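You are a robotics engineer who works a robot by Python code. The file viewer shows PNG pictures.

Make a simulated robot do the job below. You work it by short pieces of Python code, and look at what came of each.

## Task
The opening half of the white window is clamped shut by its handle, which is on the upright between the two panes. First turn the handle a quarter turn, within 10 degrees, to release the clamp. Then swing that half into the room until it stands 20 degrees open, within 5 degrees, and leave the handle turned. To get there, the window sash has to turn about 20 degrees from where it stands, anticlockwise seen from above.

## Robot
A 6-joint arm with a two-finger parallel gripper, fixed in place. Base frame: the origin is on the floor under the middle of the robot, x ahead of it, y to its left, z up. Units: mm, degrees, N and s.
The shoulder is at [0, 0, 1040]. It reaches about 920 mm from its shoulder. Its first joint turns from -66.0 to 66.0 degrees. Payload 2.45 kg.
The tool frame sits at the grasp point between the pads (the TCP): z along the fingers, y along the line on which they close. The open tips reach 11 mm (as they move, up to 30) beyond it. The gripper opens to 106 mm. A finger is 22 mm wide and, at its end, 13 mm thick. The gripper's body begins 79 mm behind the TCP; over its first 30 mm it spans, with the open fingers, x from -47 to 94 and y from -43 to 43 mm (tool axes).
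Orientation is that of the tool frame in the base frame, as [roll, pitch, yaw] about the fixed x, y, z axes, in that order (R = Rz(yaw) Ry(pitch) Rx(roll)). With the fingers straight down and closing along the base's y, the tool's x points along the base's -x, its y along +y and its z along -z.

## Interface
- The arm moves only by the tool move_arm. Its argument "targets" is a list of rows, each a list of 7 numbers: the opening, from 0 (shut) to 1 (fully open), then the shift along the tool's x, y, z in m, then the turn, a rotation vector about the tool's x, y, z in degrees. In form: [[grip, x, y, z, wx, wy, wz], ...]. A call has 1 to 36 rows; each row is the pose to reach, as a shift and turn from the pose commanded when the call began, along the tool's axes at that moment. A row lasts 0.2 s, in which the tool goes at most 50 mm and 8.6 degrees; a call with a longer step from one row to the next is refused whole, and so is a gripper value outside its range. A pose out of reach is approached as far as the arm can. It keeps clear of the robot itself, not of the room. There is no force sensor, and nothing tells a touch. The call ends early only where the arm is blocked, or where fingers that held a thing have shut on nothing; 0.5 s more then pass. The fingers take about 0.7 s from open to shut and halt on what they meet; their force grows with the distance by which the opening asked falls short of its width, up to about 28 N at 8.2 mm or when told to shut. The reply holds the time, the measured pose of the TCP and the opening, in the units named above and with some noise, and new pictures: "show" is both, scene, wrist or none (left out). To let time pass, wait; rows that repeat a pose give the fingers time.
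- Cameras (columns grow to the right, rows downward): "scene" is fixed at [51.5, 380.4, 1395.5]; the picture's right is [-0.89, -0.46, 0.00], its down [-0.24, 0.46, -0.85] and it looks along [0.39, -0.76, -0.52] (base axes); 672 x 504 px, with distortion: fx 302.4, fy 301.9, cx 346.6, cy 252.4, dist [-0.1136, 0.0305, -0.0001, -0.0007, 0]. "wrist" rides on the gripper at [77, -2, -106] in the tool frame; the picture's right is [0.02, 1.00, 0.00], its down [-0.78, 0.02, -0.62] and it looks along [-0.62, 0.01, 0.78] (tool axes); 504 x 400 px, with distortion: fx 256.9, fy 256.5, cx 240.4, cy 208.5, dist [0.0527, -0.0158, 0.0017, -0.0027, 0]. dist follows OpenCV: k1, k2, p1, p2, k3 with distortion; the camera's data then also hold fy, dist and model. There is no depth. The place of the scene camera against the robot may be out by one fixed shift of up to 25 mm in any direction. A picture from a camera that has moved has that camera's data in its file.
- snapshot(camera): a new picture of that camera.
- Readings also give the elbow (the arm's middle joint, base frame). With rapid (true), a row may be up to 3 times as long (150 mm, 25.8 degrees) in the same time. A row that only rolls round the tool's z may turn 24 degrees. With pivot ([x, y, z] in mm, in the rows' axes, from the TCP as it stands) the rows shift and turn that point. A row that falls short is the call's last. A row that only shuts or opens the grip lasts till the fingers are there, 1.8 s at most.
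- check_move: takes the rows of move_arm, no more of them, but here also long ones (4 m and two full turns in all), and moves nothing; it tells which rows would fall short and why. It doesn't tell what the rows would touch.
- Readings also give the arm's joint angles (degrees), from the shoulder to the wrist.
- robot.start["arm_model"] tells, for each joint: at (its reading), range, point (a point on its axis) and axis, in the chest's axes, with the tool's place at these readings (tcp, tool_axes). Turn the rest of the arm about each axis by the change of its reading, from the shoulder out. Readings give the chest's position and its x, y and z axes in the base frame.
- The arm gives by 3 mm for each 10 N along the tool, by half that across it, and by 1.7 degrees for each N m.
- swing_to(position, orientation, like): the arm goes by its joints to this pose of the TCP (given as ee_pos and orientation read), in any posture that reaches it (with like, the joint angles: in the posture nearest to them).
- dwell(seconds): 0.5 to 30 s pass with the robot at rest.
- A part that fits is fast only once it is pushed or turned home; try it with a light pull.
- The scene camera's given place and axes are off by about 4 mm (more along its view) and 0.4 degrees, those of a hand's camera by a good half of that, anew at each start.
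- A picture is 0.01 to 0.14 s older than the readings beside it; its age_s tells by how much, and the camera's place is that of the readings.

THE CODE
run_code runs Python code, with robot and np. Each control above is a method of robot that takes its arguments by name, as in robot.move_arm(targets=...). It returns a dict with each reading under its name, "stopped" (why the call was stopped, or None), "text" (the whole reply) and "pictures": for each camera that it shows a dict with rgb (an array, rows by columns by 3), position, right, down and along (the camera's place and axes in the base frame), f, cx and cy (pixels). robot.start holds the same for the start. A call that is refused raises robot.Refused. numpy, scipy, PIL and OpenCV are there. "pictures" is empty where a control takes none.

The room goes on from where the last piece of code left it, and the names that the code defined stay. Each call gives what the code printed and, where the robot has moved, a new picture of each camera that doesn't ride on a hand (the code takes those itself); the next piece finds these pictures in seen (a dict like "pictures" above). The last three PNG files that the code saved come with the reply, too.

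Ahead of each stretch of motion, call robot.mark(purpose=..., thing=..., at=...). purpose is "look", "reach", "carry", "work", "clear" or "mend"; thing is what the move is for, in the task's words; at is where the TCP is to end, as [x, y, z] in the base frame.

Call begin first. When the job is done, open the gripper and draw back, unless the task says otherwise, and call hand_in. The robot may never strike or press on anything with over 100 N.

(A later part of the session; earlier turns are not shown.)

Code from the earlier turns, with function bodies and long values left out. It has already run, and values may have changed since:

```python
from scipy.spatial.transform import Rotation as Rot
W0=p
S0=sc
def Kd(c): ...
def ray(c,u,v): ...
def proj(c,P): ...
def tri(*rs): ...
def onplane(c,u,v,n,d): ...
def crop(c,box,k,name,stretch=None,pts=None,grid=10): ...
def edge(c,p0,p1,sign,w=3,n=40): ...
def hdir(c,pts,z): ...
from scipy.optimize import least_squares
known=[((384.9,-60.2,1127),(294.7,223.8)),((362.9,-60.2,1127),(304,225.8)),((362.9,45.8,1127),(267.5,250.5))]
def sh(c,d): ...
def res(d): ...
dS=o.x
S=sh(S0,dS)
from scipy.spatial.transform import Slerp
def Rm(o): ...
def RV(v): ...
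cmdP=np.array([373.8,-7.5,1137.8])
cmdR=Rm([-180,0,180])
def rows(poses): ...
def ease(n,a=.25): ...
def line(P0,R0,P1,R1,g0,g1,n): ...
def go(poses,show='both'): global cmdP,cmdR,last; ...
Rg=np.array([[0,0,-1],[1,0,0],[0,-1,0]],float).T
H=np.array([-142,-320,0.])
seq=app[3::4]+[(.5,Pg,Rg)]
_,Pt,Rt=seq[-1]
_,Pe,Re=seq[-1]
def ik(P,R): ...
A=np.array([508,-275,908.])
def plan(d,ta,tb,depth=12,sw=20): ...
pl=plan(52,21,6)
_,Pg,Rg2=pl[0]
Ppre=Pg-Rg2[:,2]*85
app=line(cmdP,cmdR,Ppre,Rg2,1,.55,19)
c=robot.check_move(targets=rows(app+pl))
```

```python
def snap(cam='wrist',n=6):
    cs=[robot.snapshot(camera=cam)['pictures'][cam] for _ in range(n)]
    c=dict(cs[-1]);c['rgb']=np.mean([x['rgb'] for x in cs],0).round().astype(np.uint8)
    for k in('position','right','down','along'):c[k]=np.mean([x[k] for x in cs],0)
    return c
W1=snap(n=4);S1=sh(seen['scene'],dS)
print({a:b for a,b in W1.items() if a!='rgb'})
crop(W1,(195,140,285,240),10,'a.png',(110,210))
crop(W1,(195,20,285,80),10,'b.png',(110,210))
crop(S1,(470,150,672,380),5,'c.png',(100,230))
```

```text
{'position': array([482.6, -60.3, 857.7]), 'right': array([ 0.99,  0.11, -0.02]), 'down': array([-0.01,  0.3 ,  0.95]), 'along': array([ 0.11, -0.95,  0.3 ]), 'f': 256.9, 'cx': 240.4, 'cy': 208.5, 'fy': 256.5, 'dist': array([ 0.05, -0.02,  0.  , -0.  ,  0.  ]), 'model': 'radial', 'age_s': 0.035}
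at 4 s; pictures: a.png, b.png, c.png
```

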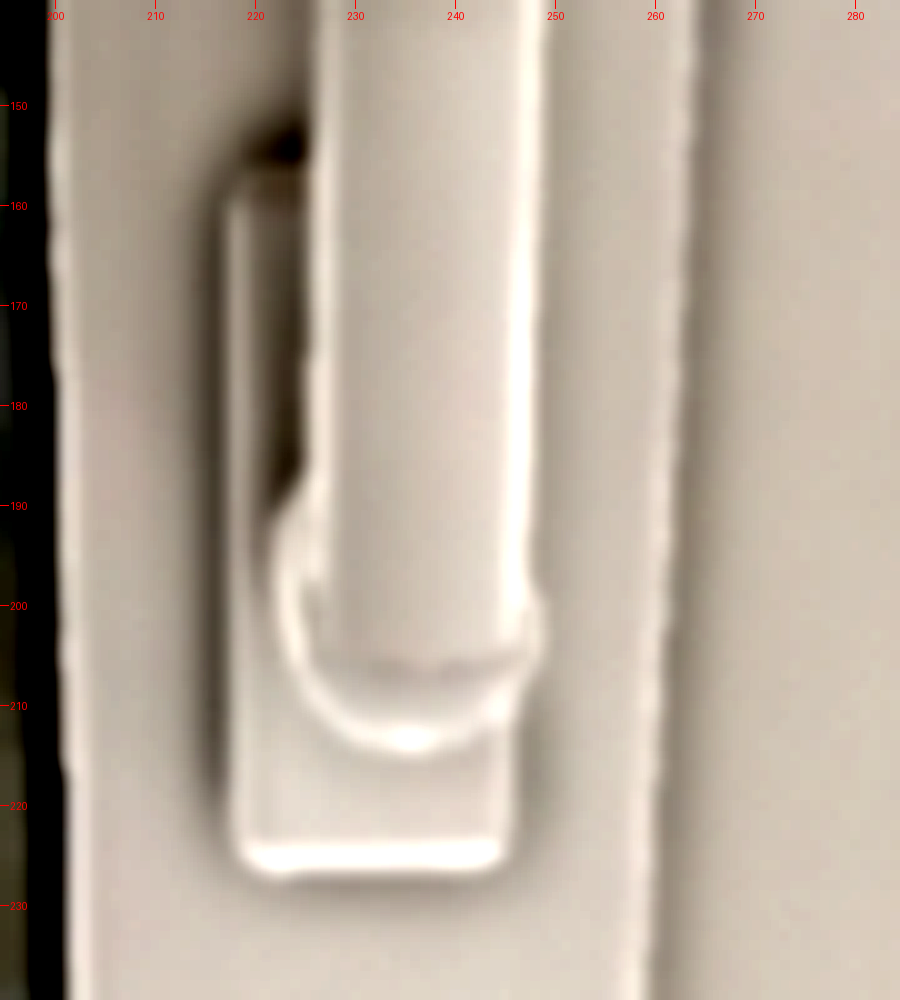

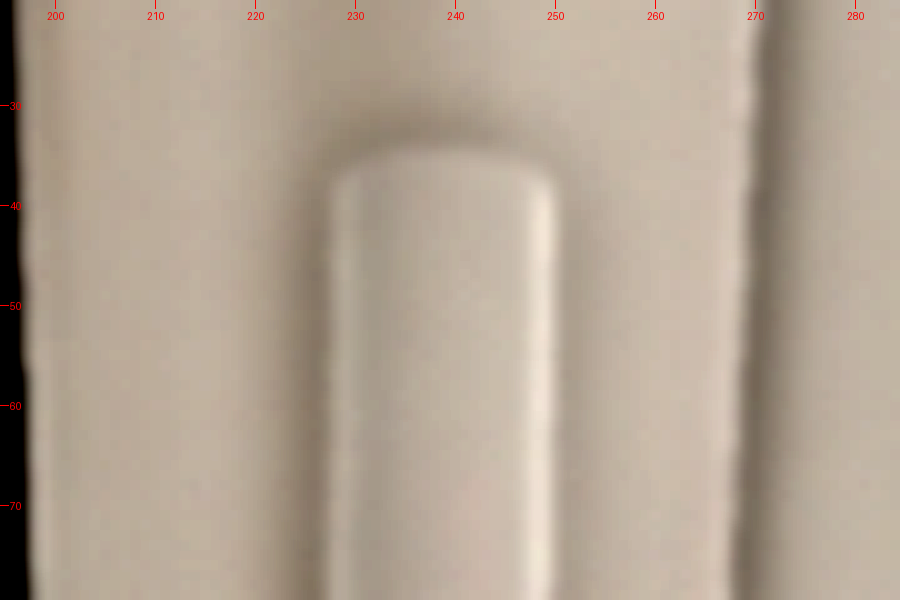

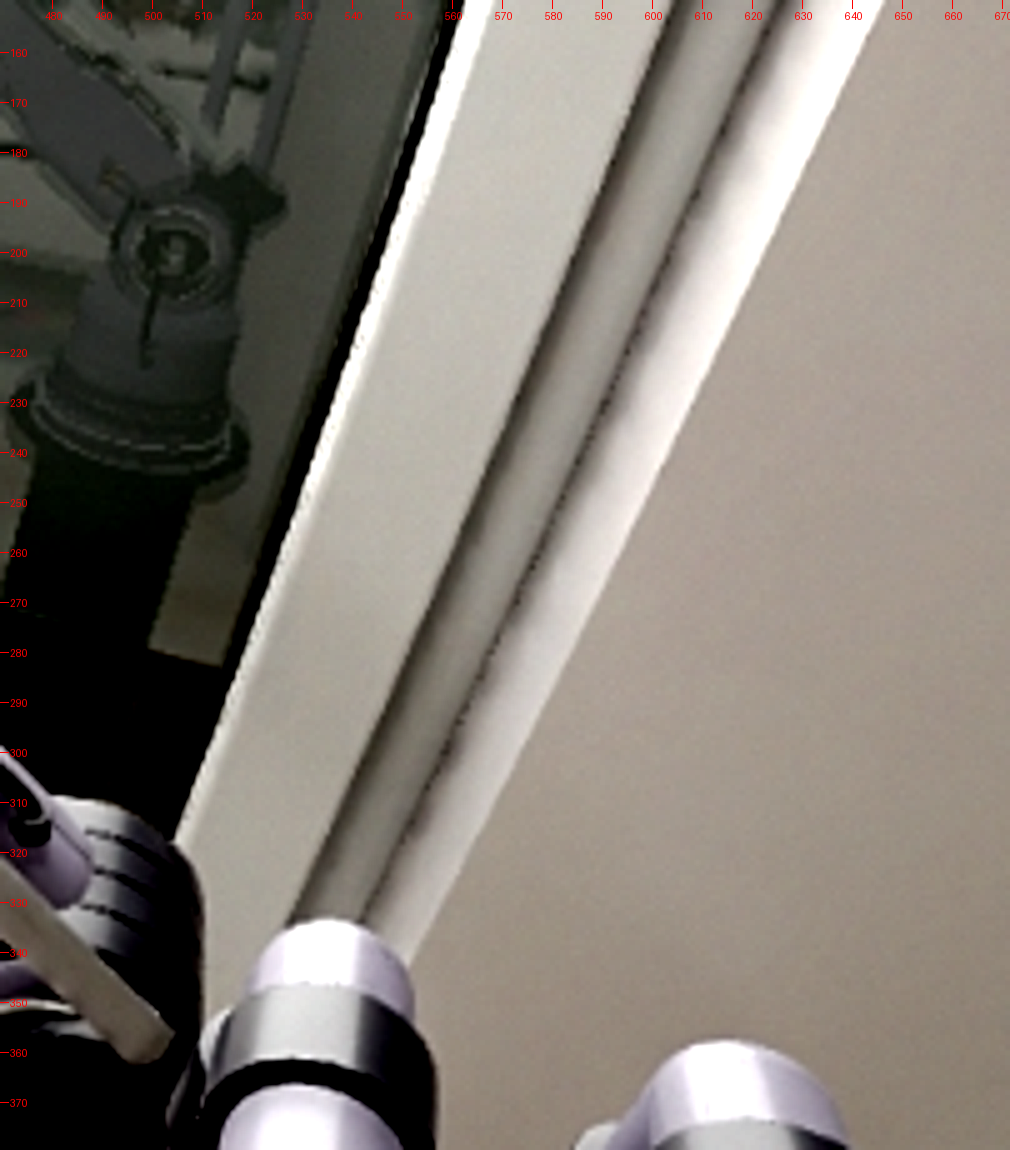

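```python
for n,a,b,c in [('plate top front mid',(231.8,227),(12.5,190),(314.5,237)),('plate top front -x',(218,227),(7.5,181.5),(318,238)),('plate top front +x',(245.5,227),(18,198.5),(311,236)),('plate bottom front -x',(217,159),(35,157.5),(318.7,255.3)),('lever top front',(236.5,206.5),(58.3,177),(308.5,252.2)),('neck top front',(235.7,215),(50.5,179),(309,249.5))]:
    print(n,tri(ray(W1,*a),ray(W0,*b)),tri(ray(W1,*a),ray(S,*c)))
for y in(-268,-272,-276):
    print(y,[onplane(W1,*uv,[0,1,0],y) for uv in[(238.5,34),(227.3,45),(250.5,45),(225.5,150),(249,150),(235.8,202),(222.8,202),(249,202),(235.8,215)]])
for y in(-312,-316):
    print(y,[onplane(W1,*uv,[0,1,0],y) for uv in[(217,159),(218,227),(245.5,227)]])
for y in(-320,-325):
    print(y,[onplane(W1,*uv,[0,1,0],y) for uv in[(200.5,180),(262.5,180)]])
    print([onplane(S1,*uv,[0,1,0],y) for uv in[(604,152),(528,333),(567,152),(508,312)]])
```

```text
plate top front mid (array([ 502.33, -305.03,  953.84]), [1.5411989312851893, 1.5411989312850385]) (array([ 501.81, -300.84,  951.87]), [1.815443159965035, 1.815443159964851])
plate top front -x (array([ 488.7 , -304.63,  953.57]), [1.0642356239371307, 1.0642356239370543]) (array([ 488.42, -300.53,  951.67]), [1.3346869016259342, 1.334686901625651])
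plate top front +x (array([ 516.3 , -304.82,  954.01]), [1.6978229125763262, 1.6978229125764226]) (array([ 515.31, -301.08,  952.07]), [2.2762002850034166, 2.276200285003359])
plate bottom front -x (array([ 488.74, -311.53,  886.32]), [0.5954256240921851, 0.5954256240923309]) (array([ 489.53, -303.41,  886.  ]), [0.5849542285500292, 0.584954228550025])
lever top front (array([ 502.43, -265.65,  919.77]), [1.802821828915603, 1.8028218289156446]) (array([ 501.67, -262.49,  918.28]), [2.409167812337862, 2.4091678123376945])
neck top front (array([ 501.52, -270.62,  928.57]), [2.742739716214135, 2.742739716214138]) (array([ 501.25, -265.27,  926.55]), [2.5815851709809756, 2.581585170980847])
-268 [array([ 503.89, -268.  ,  796.29]), array([ 496.14, -268.  ,  803.21]), array([ 512.47, -268.  ,  802.33]), array([ 494.86, -268.  ,  874.49]), array([ 513.59, -268.  ,  874.24]), array([ 503.66, -268.  ,  917.33]), array([ 492.71, -268.  ,  917.21]), array([ 514.94, -268.  ,  917.46]), array([ 503.85, -268.  ,  928.95])]
-272 [array([ 504.3 , -272.  ,  795.11]), array([ 496.4 , -272.  ,  802.16]), array([ 513.05, -272.  ,  801.27]), array([ 495.09, -272.  ,  874.82]), array([ 514.19, -272.  ,  874.56]), array([ 504.07, -272.  ,  918.48]), array([ 492.9 , -272.  ,  918.36]), array([ 515.56, -272.  ,  918.61]), array([ 504.26, -272.  ,  930.33])]
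-276 [array([ 504.71, -276.  ,  793.92]), array([ 496.66, -276.  ,  801.11]), array([ 513.63, -276.  ,  800.2 ]), array([ 495.33, -276.  ,  875.14]), array([ 514.79, -276.  ,  874.88]), array([ 504.48, -276.  ,  919.63]), array([ 493.1, -276. ,  919.5]), array([ 516.18, -276.  ,  919.76]), array([ 504.67, -276.  ,  931.7 ])]
-312 [array([ 489.29, -312.  ,  886.63]), array([ 489.88, -312.  ,  956.98]), array([ 518.9 , -312.  ,  957.69])]
-316 [array([ 489.4 , -316.  ,  887.09]), array([ 489.99, -316.  ,  958.56]), array([ 519.48, -316.  ,  959.28])]
-320 [array([ 472.77, -320.  ,  908.7 ]), array([ 536.5 , -320.  ,  908.72])]
[array([-141.7 , -320.  , 1285.78]), array([-141.98, -320.  ,  815.54]), array([ -81.14, -320.  , 1276.9 ]), array([ -76.62, -320.  ,  864.61])]
-325 [array([ 472.58, -325.  ,  909.69]), array([ 537.54, -325.  ,  909.7 ])]
[array([-142.98, -325.  , 1285.  ]), array([-143.26, -325.  ,  811.39]), array([ -81.98, -325.  , 1276.05]), array([ -77.44, -325.  ,  860.81])]
at 4 s; pictures: none, as the robot has not moved
```

```python
crop(W1,(140,140,340,280),6,'a.png',pts=np.vstack([proj(W1,np.array(last['ee_pos'])+Rm(last['orientation'])@np.array([a,b,c])) for a in(-11,11) for b in(-29.6,29.6) for c in (0,25)]))
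crop(W0,(80,150,420,310),4,'b.png',pts=np.vstack([proj(W0,np.array([373.9,-7.2,1138.2])+Rm([-180,0,180])@np.array([a,b,c])) for a in(-11,11) for b in(-53,53) for c in (11,)]))
```

```text
at 4 s; pictures: a.png, b.png
```

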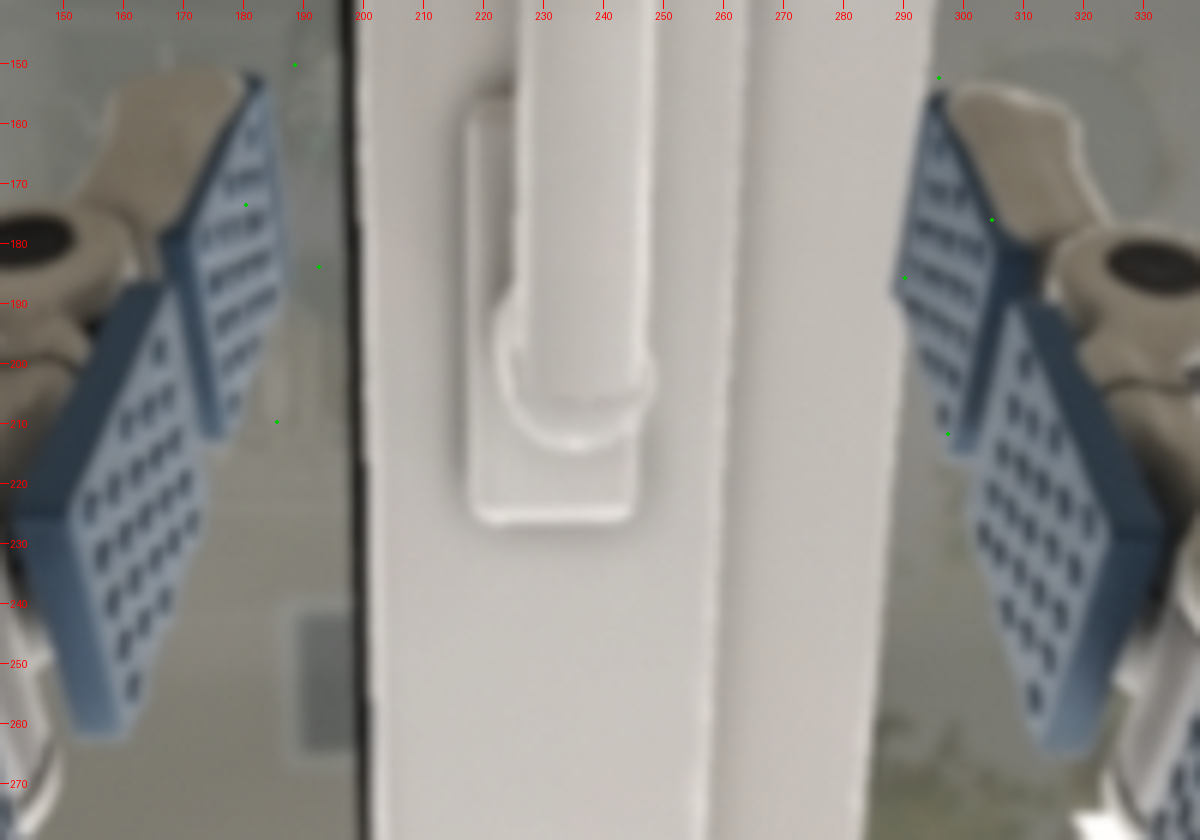

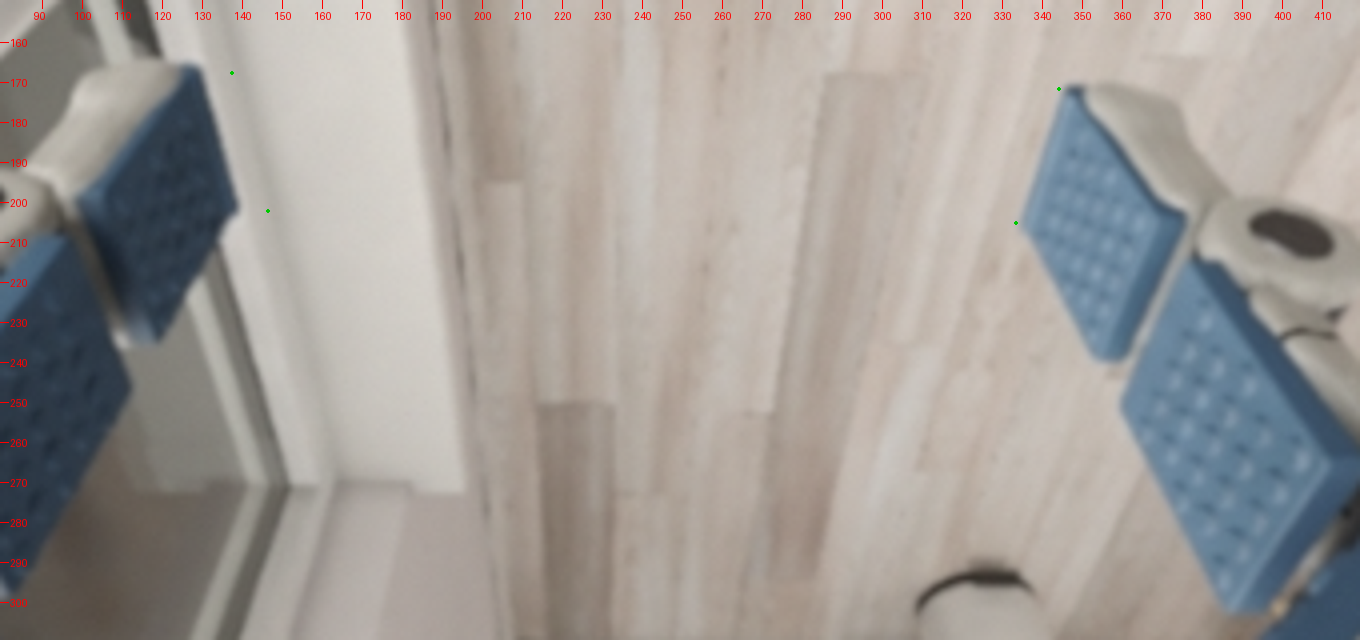

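```python
def adj(c,t,w):
    # t,w in camera axes
    M=np.c_[c['right'],c['down'],c['along']];c=dict(c)
    c['position']=np.array(c['position'])+M@t;M=M@RV(w)
    c['right'],c['down'],c['along']=M.T;return c
P1=np.array(last['ee_pos']);R1=Rm(last['orientation']);P0=np.array([373.9,-7.2,1138.2]);R0=Rm([-180,0,180])
free=[((333.7,319),(93.3,90)),((205.6,274),(151.5,271)),((328.2,336),(118.5,85.5)),((337.3,315.2),(82.7,88.3))]
def unpack(x):
    return adj(W0,x[0:3],x[3:6]),adj(W1,x[0:3],x[3:6]),adj(S0,x[6:9],x[9:12])
def res(x):
    w0,w1,s=unpack(x);hx,hz,yp,yl,pw,ph,lt=x[12:19];r=[]
    def add(c,P,uv,sg=1):r.extend((proj(c,P)[0]-uv)/sg)
    for P,a,b,c in [((hx-pw,yp,hz+ph),(218,227),(7.5,181.5),(318,238)),((hx+pw,yp,hz+ph),(245.5,227),(18,198.5),(311,236)),((hx-pw,yp,hz-ph),(217,159),(36,157.5),(318.7,255.3)),((hx,yl,hz+lt),(236.5,206.5),(58.3,177),(308.5,252.2))]:
        add(w1,P,a,.7);add(w0,P,b,1);add(s,P,c,.6)
    add(w1,(hx,yl-5,hz),(235.9,202),.8)
    for a,b in free:
        P,_=tri(ray(s,*a),ray(w0,*b));add(s,P,a,.6);add(w0,P,b,.8)
    for P,a in known:add(s,P,a,1)
    for t,uv in [((11,-53,11),(129.5,166)),((-11,-53,11),(139,202)),((11,53,11),(345.5,171.5)),((-11,53,11),(334.5,206))]:add(w0,P0+R0@t,uv,2.5)
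    r.append((proj(w1,P1+R1@[0,0,22])[0,0]-238.5)/.8)
    return np.r_[r,x[0:3]/2.3,x[3:6]/.25,x[6:9]/14,x[9:12]/.4]
x0=np.r_[np.zeros(12),503,918,-304,-265,14,34,3]
o=least_squares(res,x0);print(o.x,o.fun,np.sqrt(np.diag(np.linalg.inv(o.jac.T@o.jac))))
X=o.x;w0,w1,Sa=unpack(X);print(Sa['position']-S0['position'])
yf=X[14]-9
print([onplane(Sa,*uv,[0,1,0],yf) for uv in[(667,2),(604,152),(528,333),(567,152),(508,312)]])
print(hdir(Sa,edge(S0,(336,320),(436,357),1),582))
print(hdir(Sa,edge(S0,(176,300),(410,412),-1),520))
print(hdir(w0,edge(W0,(65,2),(92,87),0),582))
print(hdir(w0,edge(W0,(158,2),(195,268),0),520))
print([onplane(w1,*uv,[0,1,0],X[15]-4) for uv in[(238.5,34),(227.3,45),(250.5,45),(225.5,150),(249,150),(235.8,202)]])
```

```text
[   1.26   -0.54    5.07   -0.22    0.21   -0.24   11.95    2.14    8.6
    0.1    -0.26   -0.07  505.53  919.38 -300.55 -262.21   13.72   32.76
    0.1 ] [-0.63 -0.76 -0.66  0.23  0.28 -0.52 -0.24 -1.52  0.02  0.45 -0.72 -0.47
  0.68 -0.2   2.55  0.18  0.86  1.25 -0.51 -0.73 -0.89  1.1  -0.82 -0.87
 -0.45  2.63 -0.19  0.01 -0.26 -0.26  0.18  0.17  0.    0.25  0.38 -0.06
  0.32  0.34 -0.25  0.02 -0.36 -0.33  0.02 -0.07 -0.11  0.18  0.79  0.37
  0.07 -0.15  0.28 -0.19 -0.28 -0.28 -0.39 -0.17  0.76  0.55 -0.23  2.2
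 -0.89  0.84 -0.95  0.85  0.15  0.61  0.24 -0.64 -0.17] [0.63 0.76 1.21 0.18 0.2  0.16 3.71 2.8  8.62 0.22 0.23 0.29 0.5  0.78
 1.52 1.57 0.37 0.43 0.64]
[ -7.76 -11.02  -6.31]
[array([-124.52, -309.55, 1493.51]), array([-126.88, -309.55, 1282.75]), array([-126.16, -309.55,  826.52]), array([ -68.11, -309.55, 1274.19]), array([ -62.89, -309.55,  874.01])]
(np.float64(-0.26425338527987197), np.float64(-345.76950489783496), np.float64(0.3420793611066251), array([ 465.85, -348.3 ,  582.  ]), array([  85.32, -346.36,  582.  ]))
(np.float64(-0.2738679795796519), np.float64(-163.6856469836267), np.float64(0.6872712026928008), array([1197.34, -169.31,  520.  ]), array([ 106.2 , -163.26,  520.  ]))
(np.float64(-0.062445194153296184), np.float64(-346.67993764417605), np.float64(0.1248925953865085), array([ 316.95, -346.84,  582.  ]), array([ 468.98, -347.19,  582.  ]))
(np.float64(0.1639136661905024), np.float64(-182.33833426998495), np.float64(0.9043491132348461), array([ 310.3 , -181.86,  520.  ]), array([1211.97, -178.59,  520.  ]))
[array([ 505.23, -266.21,  800.07]), array([ 497.77, -266.21,  806.8 ]), array([ 513.57, -266.21,  805.86]), array([ 496.86, -266.21,  875.77]), array([ 515.02, -266.21,  875.45]), array([ 505.6 , -266.21,  917.28])]
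at 4 s; pictures: none, as the robot has not moved
```

```python
crop(S1,(225,165,375,335),7,'a.png')
crop(S0,(235,60,375,140),8,'b.png')
```

```text
at 4 s; pictures: a.png, b.png
```

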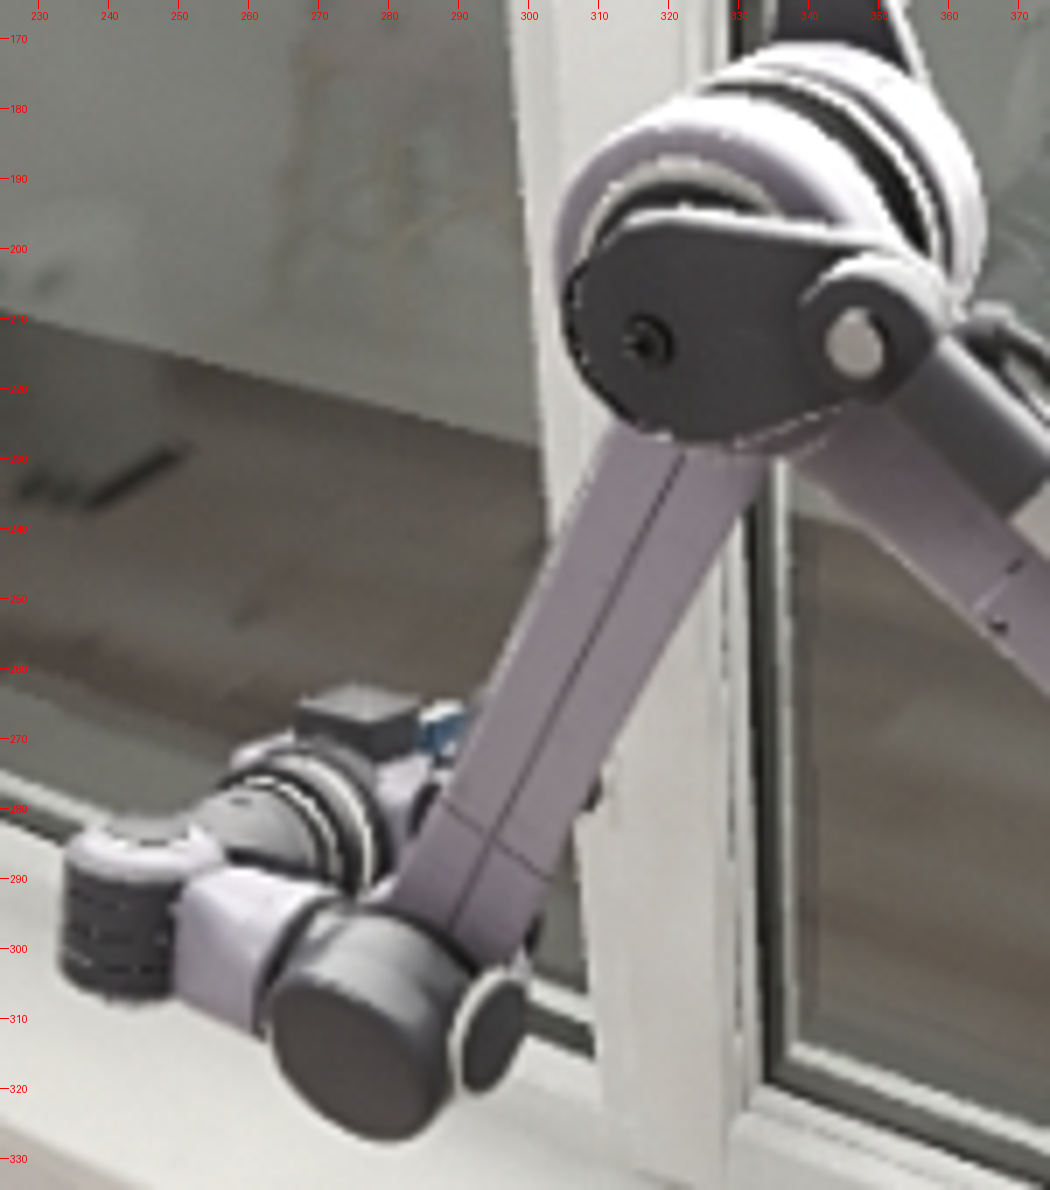

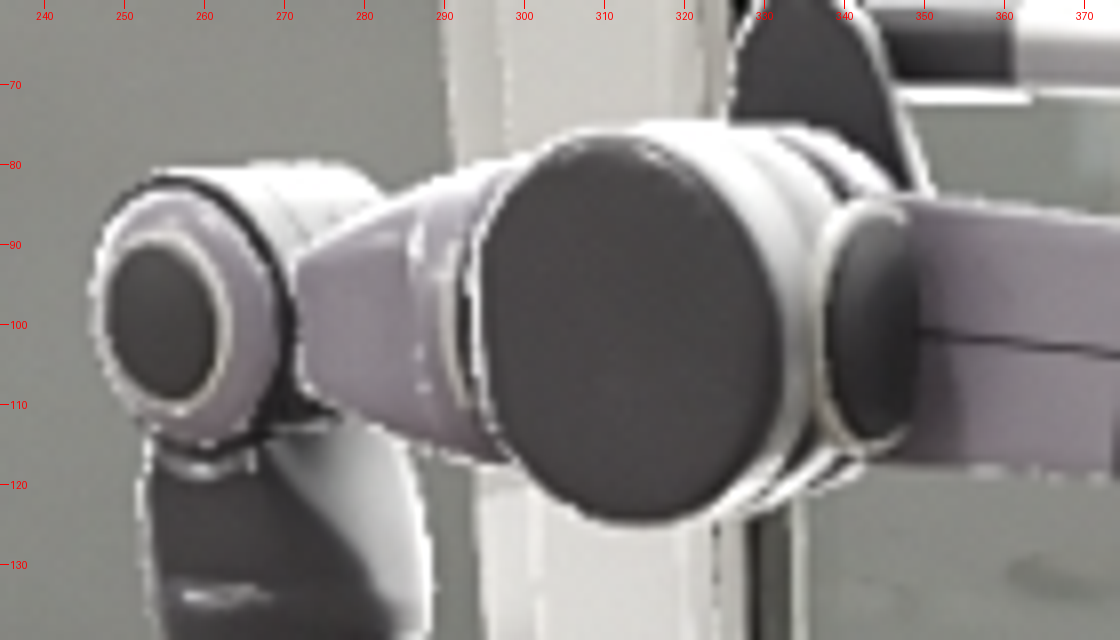

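```python
def links(q1,q2,q4):
    a=np.radians(-q1);e=np.array([np.cos(a),np.sin(a),0]);n=np.array([-np.sin(a),np.cos(a),0]);z=np.array([0,0,1.])
    q2,q4=np.radians([q2,q4]);E=np.array([0,0,1040.])+312*(np.sin(q2)*e+np.cos(q2)*z);F=E+288*(np.sin(q4)*e+np.cos(q4)*z)
    return E,F,F+100*e,n
L0=links(1.22,-2.62,87.6);L1=links(-2.9,52.6,153.6);print(L0,L1,P1-226*R1[:,2])
def res2(x):
    r=list(res(x[:19]));s=unpack(x)[2]
    for P,uv in[(L0[0]+L0[3]*x[19],(571,138.6)),(L1[0]+L1[3]*x[19],(316.4,213.4)),(L0[1]+L0[3]*x[20],(313,100.8)),(L1[1]+L1[3]*x[20],(275.8,316)),(L0[2]+L0[3]*x[21],(254.8,99.6))]:
        r+=list((proj(s,P)[0]-uv)/.8)
    return np.array(r)
o=least_squares(res2,np.r_[X,55,45,30],loss='soft_l1');print(o.x,o.fun[-10:],np.sqrt(np.diag(np.linalg.inv(o.jac.T@o.jac))))
X=o.x;w0,w1,Sa=unpack(X);print(Sa['position']-S0['position'])
yf=X[14]-9
print([onplane(Sa,*uv,[0,1,0],yf) for uv in[(667,2),(604,152),(528,333),(567,152),(508,312),(328.2,336),(315,332)]])
print(hdir(Sa,edge(S0,(336,320),(436,357),1),582))
print(hdir(Sa,edge(S0,(176,300),(410,412),-1),520))
print(hdir(w0,edge(W0,(65,2),(92,87),0),582))
print(hdir(w0,edge(W0,(158,2),(195,268),0),520))
print([onplane(w1,*uv,[0,1,0],X[15]-4) for uv in[(238.5,34),(227.3,45),(250.5,45),(225.5,150),(249,150),(235.8,202)]])
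```

```text
(array([ -14.26,    0.3 , 1351.67]), array([ 273.42,   -5.82, 1363.73]), array([ 373.4 ,   -7.95, 1363.73]), array([0.02, 1.  , 0.  ])) (array([ 247.54,   12.54, 1229.5 ]), array([375.43,  19.02, 971.54]), array([475.3 ,  24.08, 971.54]), array([-0.05,  1.  ,  0.  ])) [476.12  24.56 970.66]
[   1.53   -0.74    5.78   -0.24    0.1    -0.26   13.77    1.88   -0.15
    0.07   -0.31   -0.15  505.39  919.48 -300.33 -261.58   13.64   32.75
   -0.15   55.94   26.15   27.63] [ 0.09 -0.22  0.28  0.5  -0.21  0.03 -0.43 -0.91 -0.   -0.02] [0.73 0.82 1.44 0.21 0.22 0.22 2.75 2.05 1.78 0.18 0.23 0.21 0.6  0.83
 1.64 1.78 0.42 0.5  0.78 3.14 2.5  2.69]
[-12.74  -5.34  -1.52]
[array([-129.7 , -309.33, 1499.21]), array([-132.28, -309.33, 1286.83]), array([-131.97, -309.33,  827.07]), array([ -73.07, -309.33, 1278.14]), array([ -68.18, -309.33,  874.8 ]), array([ 478.02, -309.33,  523.88]), array([ 538.33, -309.33,  515.99])]
(np.float64(-0.13532066689333538), np.float64(-344.3574728372267), np.float64(0.34398242587682926), array([ 463.47, -345.84,  582.  ]), array([  80.89, -344.75,  582.  ]))
(np.float64(-0.15896230715367227), np.float64(-160.97481954367856), np.float64(0.690715193195008), array([1197.3, -164.2,  520. ]), array([ 101.55, -160.32,  520.  ]))
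(np.float64(-0.11873314026867854), np.float64(-347.20284842399764), np.float64(0.12499174299990648), array([ 317.19, -347.68,  582.  ]), array([ 469.21, -348.17,  582.  ]))
(np.float64(0.11346943121860532), np.float64(-182.95792746210893), np.float64(0.9044425412831283), array([ 310.7 , -182.75,  520.  ]), array([1212.3 , -180.28,  520.  ]))
[array([ 505.07, -265.58,  800.56]), array([ 497.66, -265.58,  807.24]), array([ 513.34, -265.58,  806.32]), array([ 496.75, -265.58,  875.74]), array([ 514.77, -265.58,  875.42]), array([ 505.42, -265.58,  916.98])]
at 4 s; pictures: none, as the robot has not moved
```

```python
off=np.array([0,0,1.2])
A=np.array([505.3,-269,918.5])+off;H=np.array([-133,-310,0.])
pl=plan(52,21,6,depth=13,sw=21)
for _,P,R in pl:print(P,ik(P,R))
_,Pg,Rg2=pl[0]
ins=line(cmdP,cmdR,Pg,Rg2,.55,.42,7)
c=robot.check_move(targets=rows(ins+pl));print(c['text'])
if 'every row' in c['text']:
    r=go(ins)
    W2=snap(n=2);w2=adj(W2,X[:3],X[3:6])
    crop(W2,(120,0,380,360),3,'a.png',grid=20,pts=proj(w2,[(505.3+a,-266,z) for a in(-9,9) for z in(802,830,866,900,918.5)]+[(505.3+a,-300.3,919.5+z) for a in(-13.6,13.6) for z in(-32.7,32.7)]))
```

```text
[ 504.03 -256.93  872.36] [  5.58  56.33 154.36  79.2 ]
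[ 491.82 -256.93  874.3 ] [  5.47  56.3  152.24  84.83]
[ 480.53 -256.93  879.34] [  5.36  56.86 150.26  90.43]
[ 470.93 -256.93  887.12] [  5.25  57.94 148.53  95.66]
[ 463.67 -256.93  897.13] [  5.15  59.44 147.14 100.21]
[ 459.24 -256.93  908.67] [  5.06  61.23 146.16 103.75]
[ 457.96 -256.93  920.97] [  4.99  63.18 145.64 106.03]
[ 452.48 -213.79  920.97] [ -0.16  60.91 149.71 106.98]
[ 443.87 -171.17  920.97] [ -5.59  58.97 153.54 108.2 ]
[ 432.15 -129.29  920.97] [-11.32  57.34 157.12 109.73]
[417.4  -88.39 920.97] [-17.38  56.01 160.45 111.57]
[399.69 -48.67 920.97] [-23.77  54.95 163.5  113.76]
every row is in reach
time: 6.1
ee_pos: [503.4, -257.6, 872.8]
orientation: [-179.8, 69.0, 96.2]
opening: 44.6
joint angles: [5.7, 56.1, 0.0, 154.3, -68.6, 79.1, 85.7]
elbow: [255.9, -23.4, 1214.7]
joints allow a turn about the tool's z of: [80.0, -250.0]
chest position: [0.4, 0.3, 1039.3]
chest axes: [[1.0, 0.0, 0.0], [0.0, 1.0, 0.0], [0.0, 0.0, 1.0]]
err [-0.63 -0.67  0.44] [-0.01  0.07  0.01]
at 6 s; pictures: scene, a.png
```

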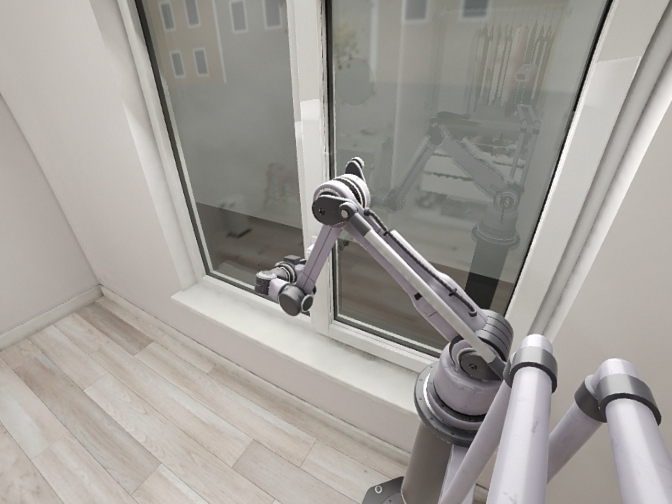

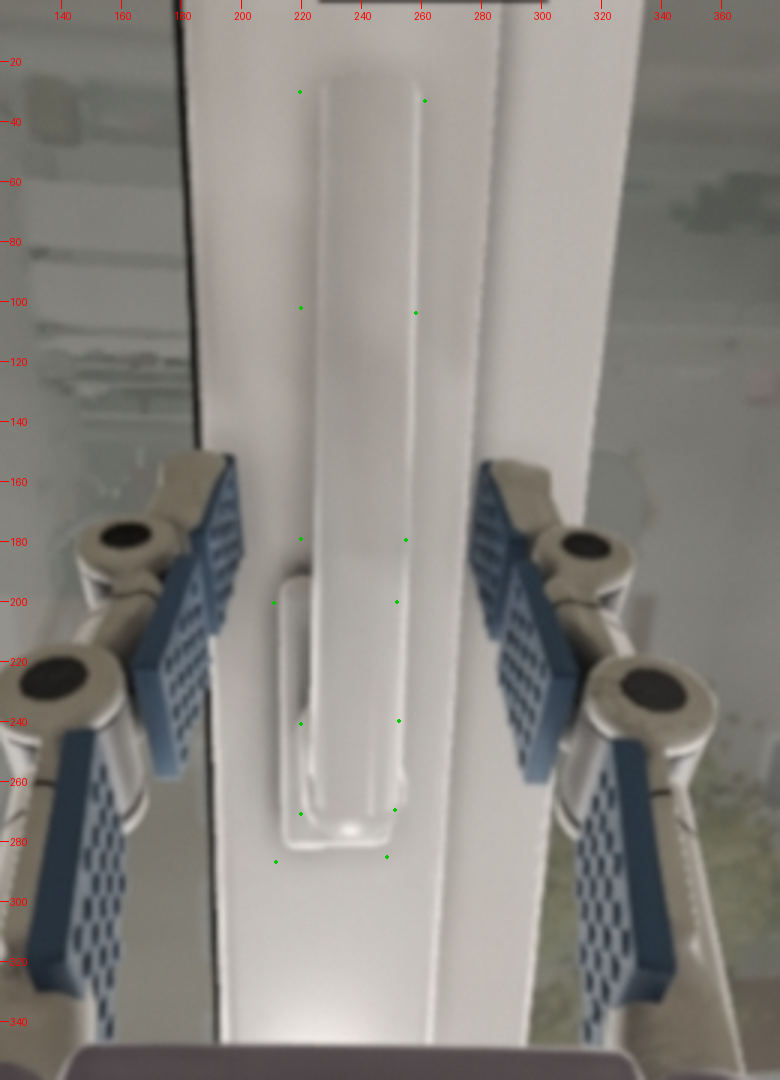

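```python
W2=snap(n=6)
crop(W2,(195,180,285,295),9,'a.png',(130,215))
crop(W2,(195,10,295,70),9,'b.png',(120,200))
```

```text
at 6 s; pictures: a.png, b.png
```

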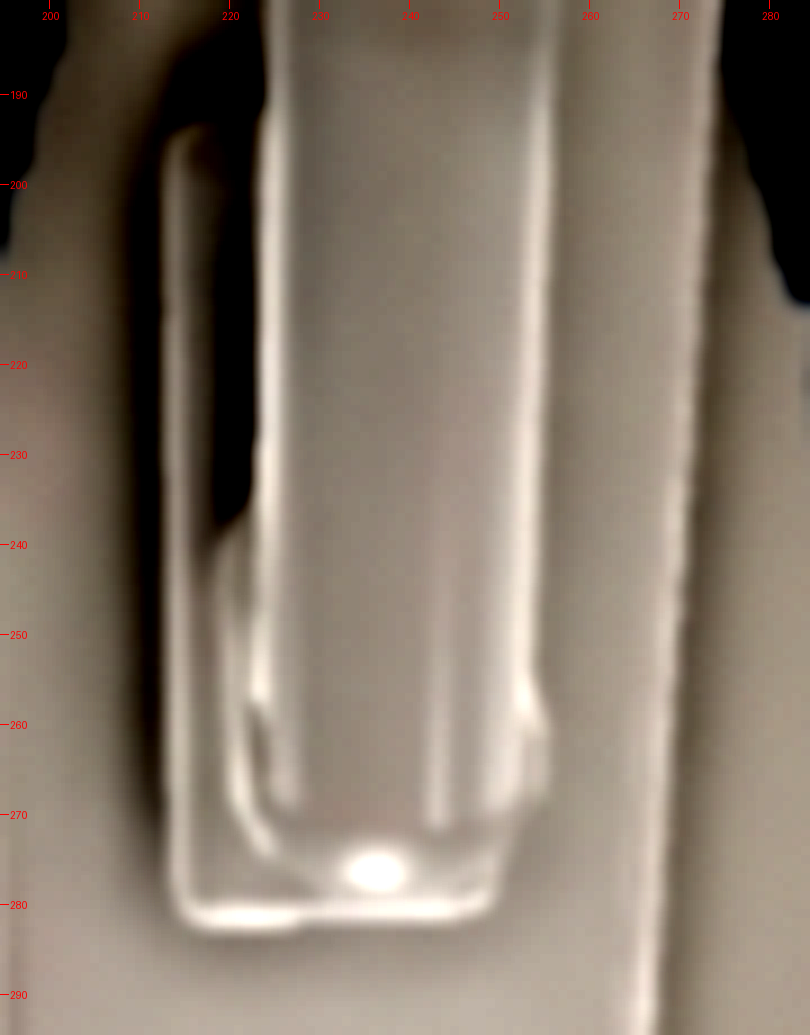

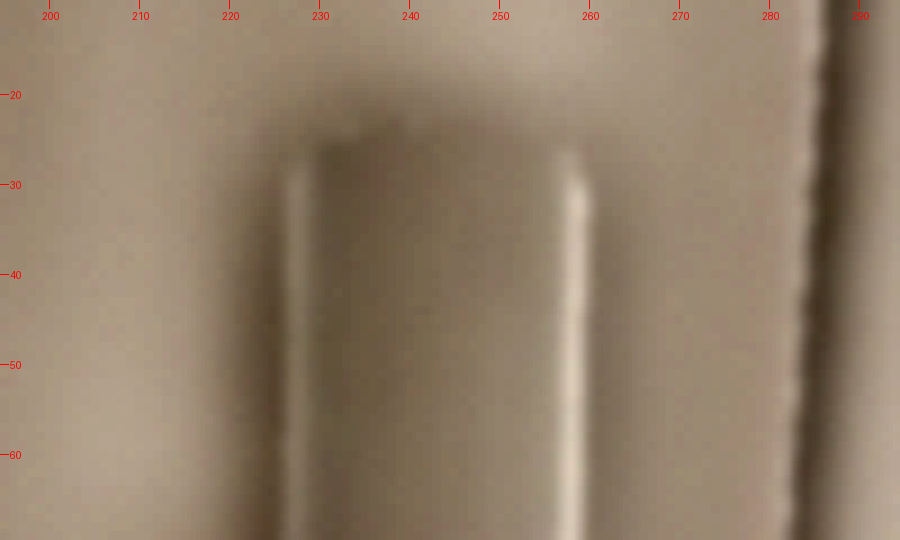

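```python
for n,a,b in [('ptl',(218,227),(213.8,282.7)),('ptr',(245.5,227),(250,282)),('pbl',(217,159),(213,197)),('lever top',(236.5,206.5),(237.5,271.5)),('lever tip',(238.5,34),(243,22)),('lever tipR',(250.5,38),(260,29)),('neck',(235.9,202),(237.7,265))]:
    print(n,tri(ray(W1,*a),ray(W2,*b)))
P2=np.array(last['ee_pos']);R2=Rm(last['orientation'])
def res3(x):
    w0,w1,s=unpack(x);w2=adj(W2,x[:3],x[3:6]);hx,hz,yp,yl,pw,ph,lt=x[12:19];r=[]
    def add(c,P,uv,sg=1):r.extend((proj(c,P)[0]-uv)/sg)
    for P,a,b,c,d in [((hx-pw,yp,hz+ph),(218,227),(7.5,181.5),(318,238),(213.8,282.7)),((hx+pw,yp,hz+ph),(245.5,227),(18,198.5),(311,236),(250,282)),((hx-pw,yp,hz-ph),(217,159),(36,157.5),(318.7,255.3),(213,198)),((hx,yl,hz+lt),(236.5,206.5),(58.3,177),(308.5,252.2),(237.5,271.5))]:
        add(w1,P,a,.8);add(w0,P,b,1);add(s,P,c,.6);add(w2,P,d,1)
    add(w1,(hx,yl-5,hz),(235.9,202),.8);add(w2,(hx,yl-5,hz),(237.7,265),1.2)
    add(w1,(hx,yl,x[22]),(238.5,34),1);add(w2,(hx,yl,x[22]),(243,22),1.5)
    for a,b in free:
        P,_=tri(ray(s,*a),ray(w0,*b));add(s,P,a,.6);add(w0,P,b,.8)
    for P,a in known:add(s,P,a,1)
    r.append((proj(w1,P1+R1@[0,0,22])[0,0]-238.5)/.8)
    for P,uv in[(L0[0]+L0[3]*x[19],(571,138.6)),(L1[0]+L1[3]*x[19],(316.4,213.4)),(L0[1]+L0[3]*x[20],(313,100.8)),(L1[1]+L1[3]*x[20],(275.8,316)),(L0[2]+L0[3]*x[21],(254.8,99.6))]:add(s,P,uv,.8)
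    return np.r_[r,x[0:3]/2.3,x[3:6]/.25,x[6:9]/14,x[9:12]/.4]
o=least_squares(res3,np.r_[X[:22],800],loss='soft_l1');print(o.x,o.fun,np.sqrt(np.diag(np.linalg.inv(o.jac.T@o.jac))))
X=o.x;w0,w1,Sa=unpack(X);print(Sa['position']-S0['position'])
yf=X[14]-9
print([onplane(Sa,*uv,[0,1,0],yf) for uv in[(667,2),(604,152),(528,333),(567,152),(508,312),(328.2,336),(315,332)]])
```

```text
ptl (array([ 490.28, -308.38,  955.6 ]), [0.5150833216996481, 0.5150833216997807])
ptr (array([ 518.64, -306.56,  955.5 ]), [0.519988550080198, 0.5199885500802378])
pbl (array([ 490.03, -309.51,  886.44]), [0.8080760212144389, 0.8080760212145908])
lever top (array([ 504.14, -264.71,  920.32]), [0.1549431326359337, 0.15494313263599302])
lever tip (array([ 498.23, -210.8 ,  813.29]), [0.21964775830664632, 0.21964775830663372])
lever tipR (array([ 507.02, -232.44,  808.09]), [0.3549023563357545, 0.354902356335747])
neck (array([ 504.  , -265.93,  916.73]), [0.46428176379046854, 0.4642817637904574])
[   0.72    2.22    0.95   -0.11    0.36   -0.11   14.2     2.74    0.27
    0.22   -0.34   -0.23  505.84  921.1  -301.08 -262.77   13.74   33.17
    0.76   55.71   25.86   27.8   799.65] [ 0.14 -1.59 -0.07  0.46  0.24 -0.85 -0.95  0.69 -0.19 -2.3   0.51  0.62
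 -0.66 -0.8  -0.98 -0.45  1.23 -0.47  3.13  0.32  0.76  1.08 -0.75  0.19
 -0.06 -0.96 -0.76  1.43 -0.8  -1.6  -0.02  0.02 -0.06  1.44 -0.91  0.78
  1.22 -1.68 -0.09  1.5  -0.24  0.01 -0.32 -0.31  0.41  0.39  0.03  0.53
  0.29 -0.05  0.24  0.25 -0.3   0.03 -0.42 -0.39  0.14  0.54 -0.13  0.78
  1.21  0.47  1.05  0.1  -0.38  0.21  0.51 -0.02  0.12 -0.59 -0.62  0.01
  0.12  0.31  0.97  0.41 -0.46  1.43 -0.43  1.01  0.2   0.02  0.55 -0.84
 -0.57] [0.92 2.25 1.68 0.19 0.23 0.19 2.88 2.13 1.85 0.2  0.25 0.23 0.73 1.85
 1.67 1.73 0.4  0.56 0.8  3.2  2.5  2.73 2.33]
[-13.17  -5.46  -2.48]
[array([-129.56, -310.08, 1500.15]), array([-131.9 , -310.08, 1287.63]), array([-131.08, -310.08,  828.81]), array([ -72.69, -310.08, 1278.96]), array([ -67.44, -310.08,  876.34]), array([ 477.98, -310.08,  526.54]), array([ 538.22, -310.08,  518.63])]
at 6 s; pictures: none, as the robot has not moved
```

```python
r=go([(0,cmdP,cmdR)])
W3=r['pictures']['wrist']
crop(W3,(120,0,380,360),3,'a.png',grid=20)
def turnpose(a):
    Q=RV([0,a,0]);return (0,A+Q@(Pg-A),Q@Rg2)
if r['stopped'] is None and 12<r['opening']<24:
    robot.mark(purpose='work',thing='window handle',at=[float(v) for v in turnpose(90)[1]])
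    r=go([turnpose(a) for a in (2,5.5,9)])
    W4=r['pictures']['wrist']
    crop(W4,(120,0,380,360),3,'b.png',grid=20)
```

```text
time: 7.0
ee_pos: [503.9, -257.4, 873.4]
orientation: [-179.9, 69.0, 96.3]
opening: 17.1
joint angles: [5.6, 56.1, 0.0, 154.3, -68.6, 79.0, 85.7]
elbow: [256.5, -22.1, 1213.1]
joints allow a turn about the tool's z of: [80.0, -250.0]
chest position: [0.4, 0.3, 1039.3]
chest axes: [[1.0, 0.0, 0.0], [0.0, 1.0, 0.0], [0.0, 0.0, 1.0]]
err [-0.13 -0.47  1.04] [-0.    0.04  0.21]
time: 8.0
ee_pos: [505.2, -255.5, 874.5]
orientation: [-162.3, 67.3, 113.6]
opening: 19.2
joint angles: [5.4, 56.1, 0.0, 153.1, -68.2, 80.5, 79.1]
elbow: [256.5, -22.1, 1213.1]
joints allow a turn about the tool's z of: [90.0, -250.0]
chest position: [0.7, 0.3, 1039.3]
chest axes: [[1.0, 0.0, -0.0003], [0.0, 1.0, 0.0], [0.0003, 0.0, 1.0]]
err [8.56 1.43 1.36] [ 0.04 -2.22  1.15]
at 8 s; pictures: scene, a.png, b.png
```

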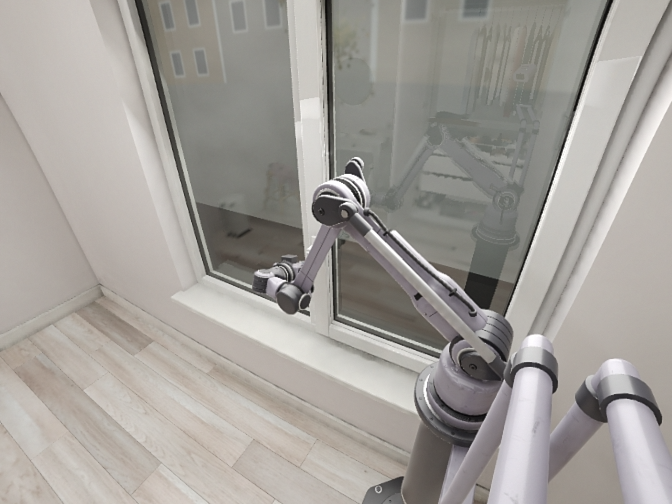

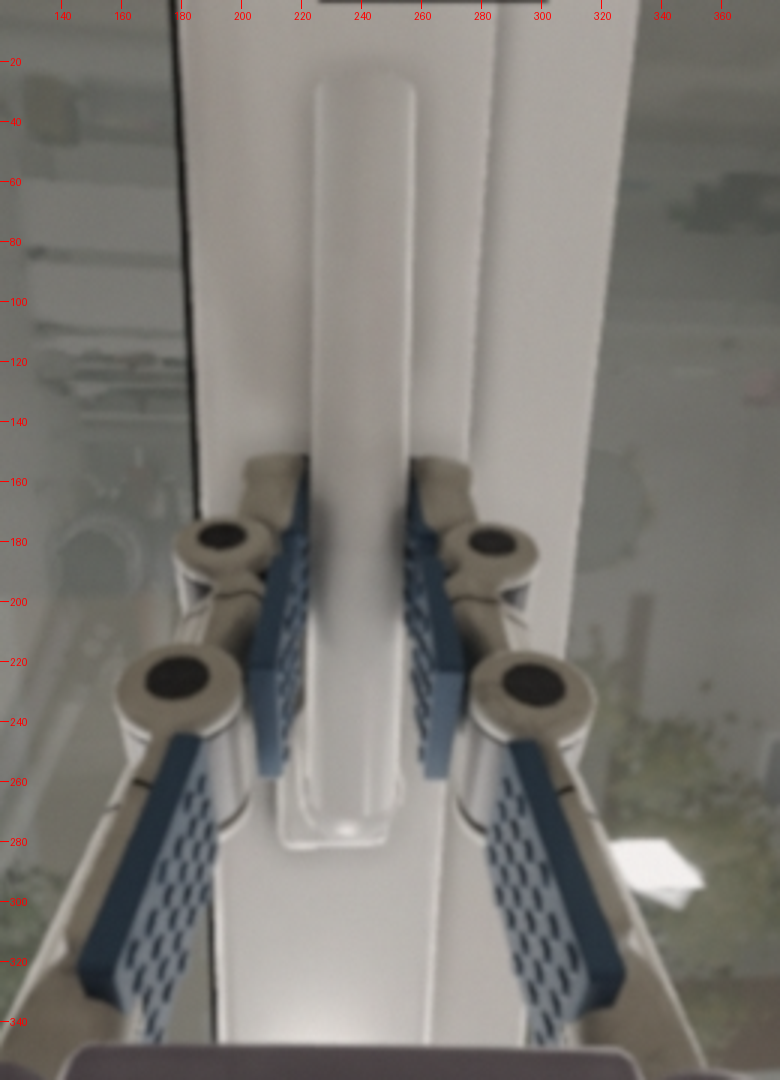

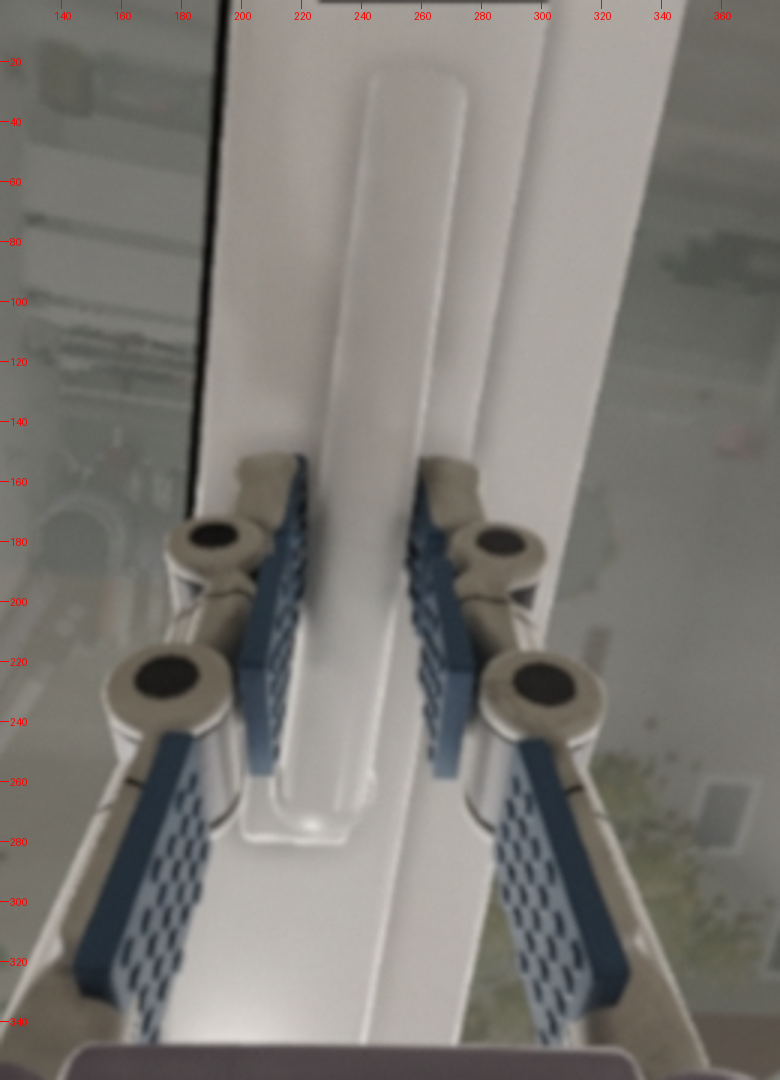

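```python
def lineang(c,p0,p1,sign,y,w=3):
    c2=adj(c,X[:3],X[3:6])
    pts=edge(c,p0,p1,sign,w=w,n=25);P=np.array([onplane(c2,u,v,[0,1,0],y) for u,v in pts])
    a=np.polyfit(P[:,2],P[:,0],1);return round(np.degrees(np.arctan(a[0])),2),np.polyval(a,[810,920]),round(np.std(P[:,0]-np.polyval(a,P[:,2])),2)
for n,c,l,rr,st in[('W2',W2,((226,40),(224,130)),((260,40),(257.5,130)),((285,10),(278,140))),('W3',W3,((224,40),(222.5,130)),((258.5,40),(256.5,130)),((284,10),(276.5,140))),('W4',W4,((241,40),(229.5,130)),((274,40),(262.5,130)),((301,10),(278,140)))]:
    print(n,lineang(c,*l,-1,-267),lineang(c,*rr,1,-267),lineang(c,*st,1,-310))
print(ik(cmdP,cmdR),last['joint angles'])
print(cmdR.T@(np.array(last['ee_pos'])-cmdP),Rot.from_matrix(cmdR.T@Rm(last['orientation'])).as_rotvec(degrees=True))
```

```text
W2 (np.float64(-0.93), array([498.89, 497.11]), np.float64(0.06)) (np.float64(1.27), array([514.4 , 516.83]), np.float64(0.05)) (np.float64(-0.08), array([537.06, 536.9 ]), np.float64(0.07))
W3 (np.float64(-0.75), array([497.9 , 496.46]), np.float64(0.03)) (np.float64(1.18), array([513.45, 515.71]), np.float64(0.05)) (np.float64(-0.01), array([536.07, 536.04]), np.float64(0.08))
W4 (np.float64(-0.66), array([498.81, 497.55]), np.float64(0.05)) (np.float64(1.49), array([514.47, 517.33]), np.float64(0.05)) (np.float64(0.06), array([537.28, 537.39]), np.float64(0.07))
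[  5.52  56.24 153.08  82.56] [5.4, 56.1, 0.0, 153.1, -68.2, 80.5, 79.1]
[-2.3   8.35 -1.48] [-1.85 -0.37  1.64]
at 8 s; pictures: none, as the robot has not moved
```

```python
robot.mark(purpose='work',thing='window handle',at=[float(v) for v in turnpose(-8)[1]])
r=go([turnpose(a) for a in (6,1,-3,-6,-8)])
W5=r['pictures']['wrist']
crop(W5,(120,0,380,360),3,'b.png',grid=20)
print(cmdR.T@(np.array(last['ee_pos'])-cmdP),Rot.from_matrix(cmdR.T@Rm(last['orientation'])).as_rotvec(degrees=True))
```

```text
time: 9.2
ee_pos: [504.1, -257.3, 873.3]
orientation: [164.4, 68.8, 80.4]
opening: 18.9
joint angles: [5.6, 56.2, 0.0, 155.0, -69.1, 78.2, 91.5]
elbow: [258.3, -24.6, 1213.2]
joints allow a turn about the tool's z of: [70.0, -260.0]
chest position: [0.1, 0.4, 1039.3]
chest axes: [[1.0, 0.0, 0.0003], [0.0, 1.0, -0.0001], [-0.0003, 0.0001, 1.0]]
err [-6.53 -0.37  0.66] [ 0.09  2.4  -1.03]
[-1.35 -6.38 -0.84] [ 1.82  0.2  -1.86]
at 9 s; pictures: scene, b.png
```

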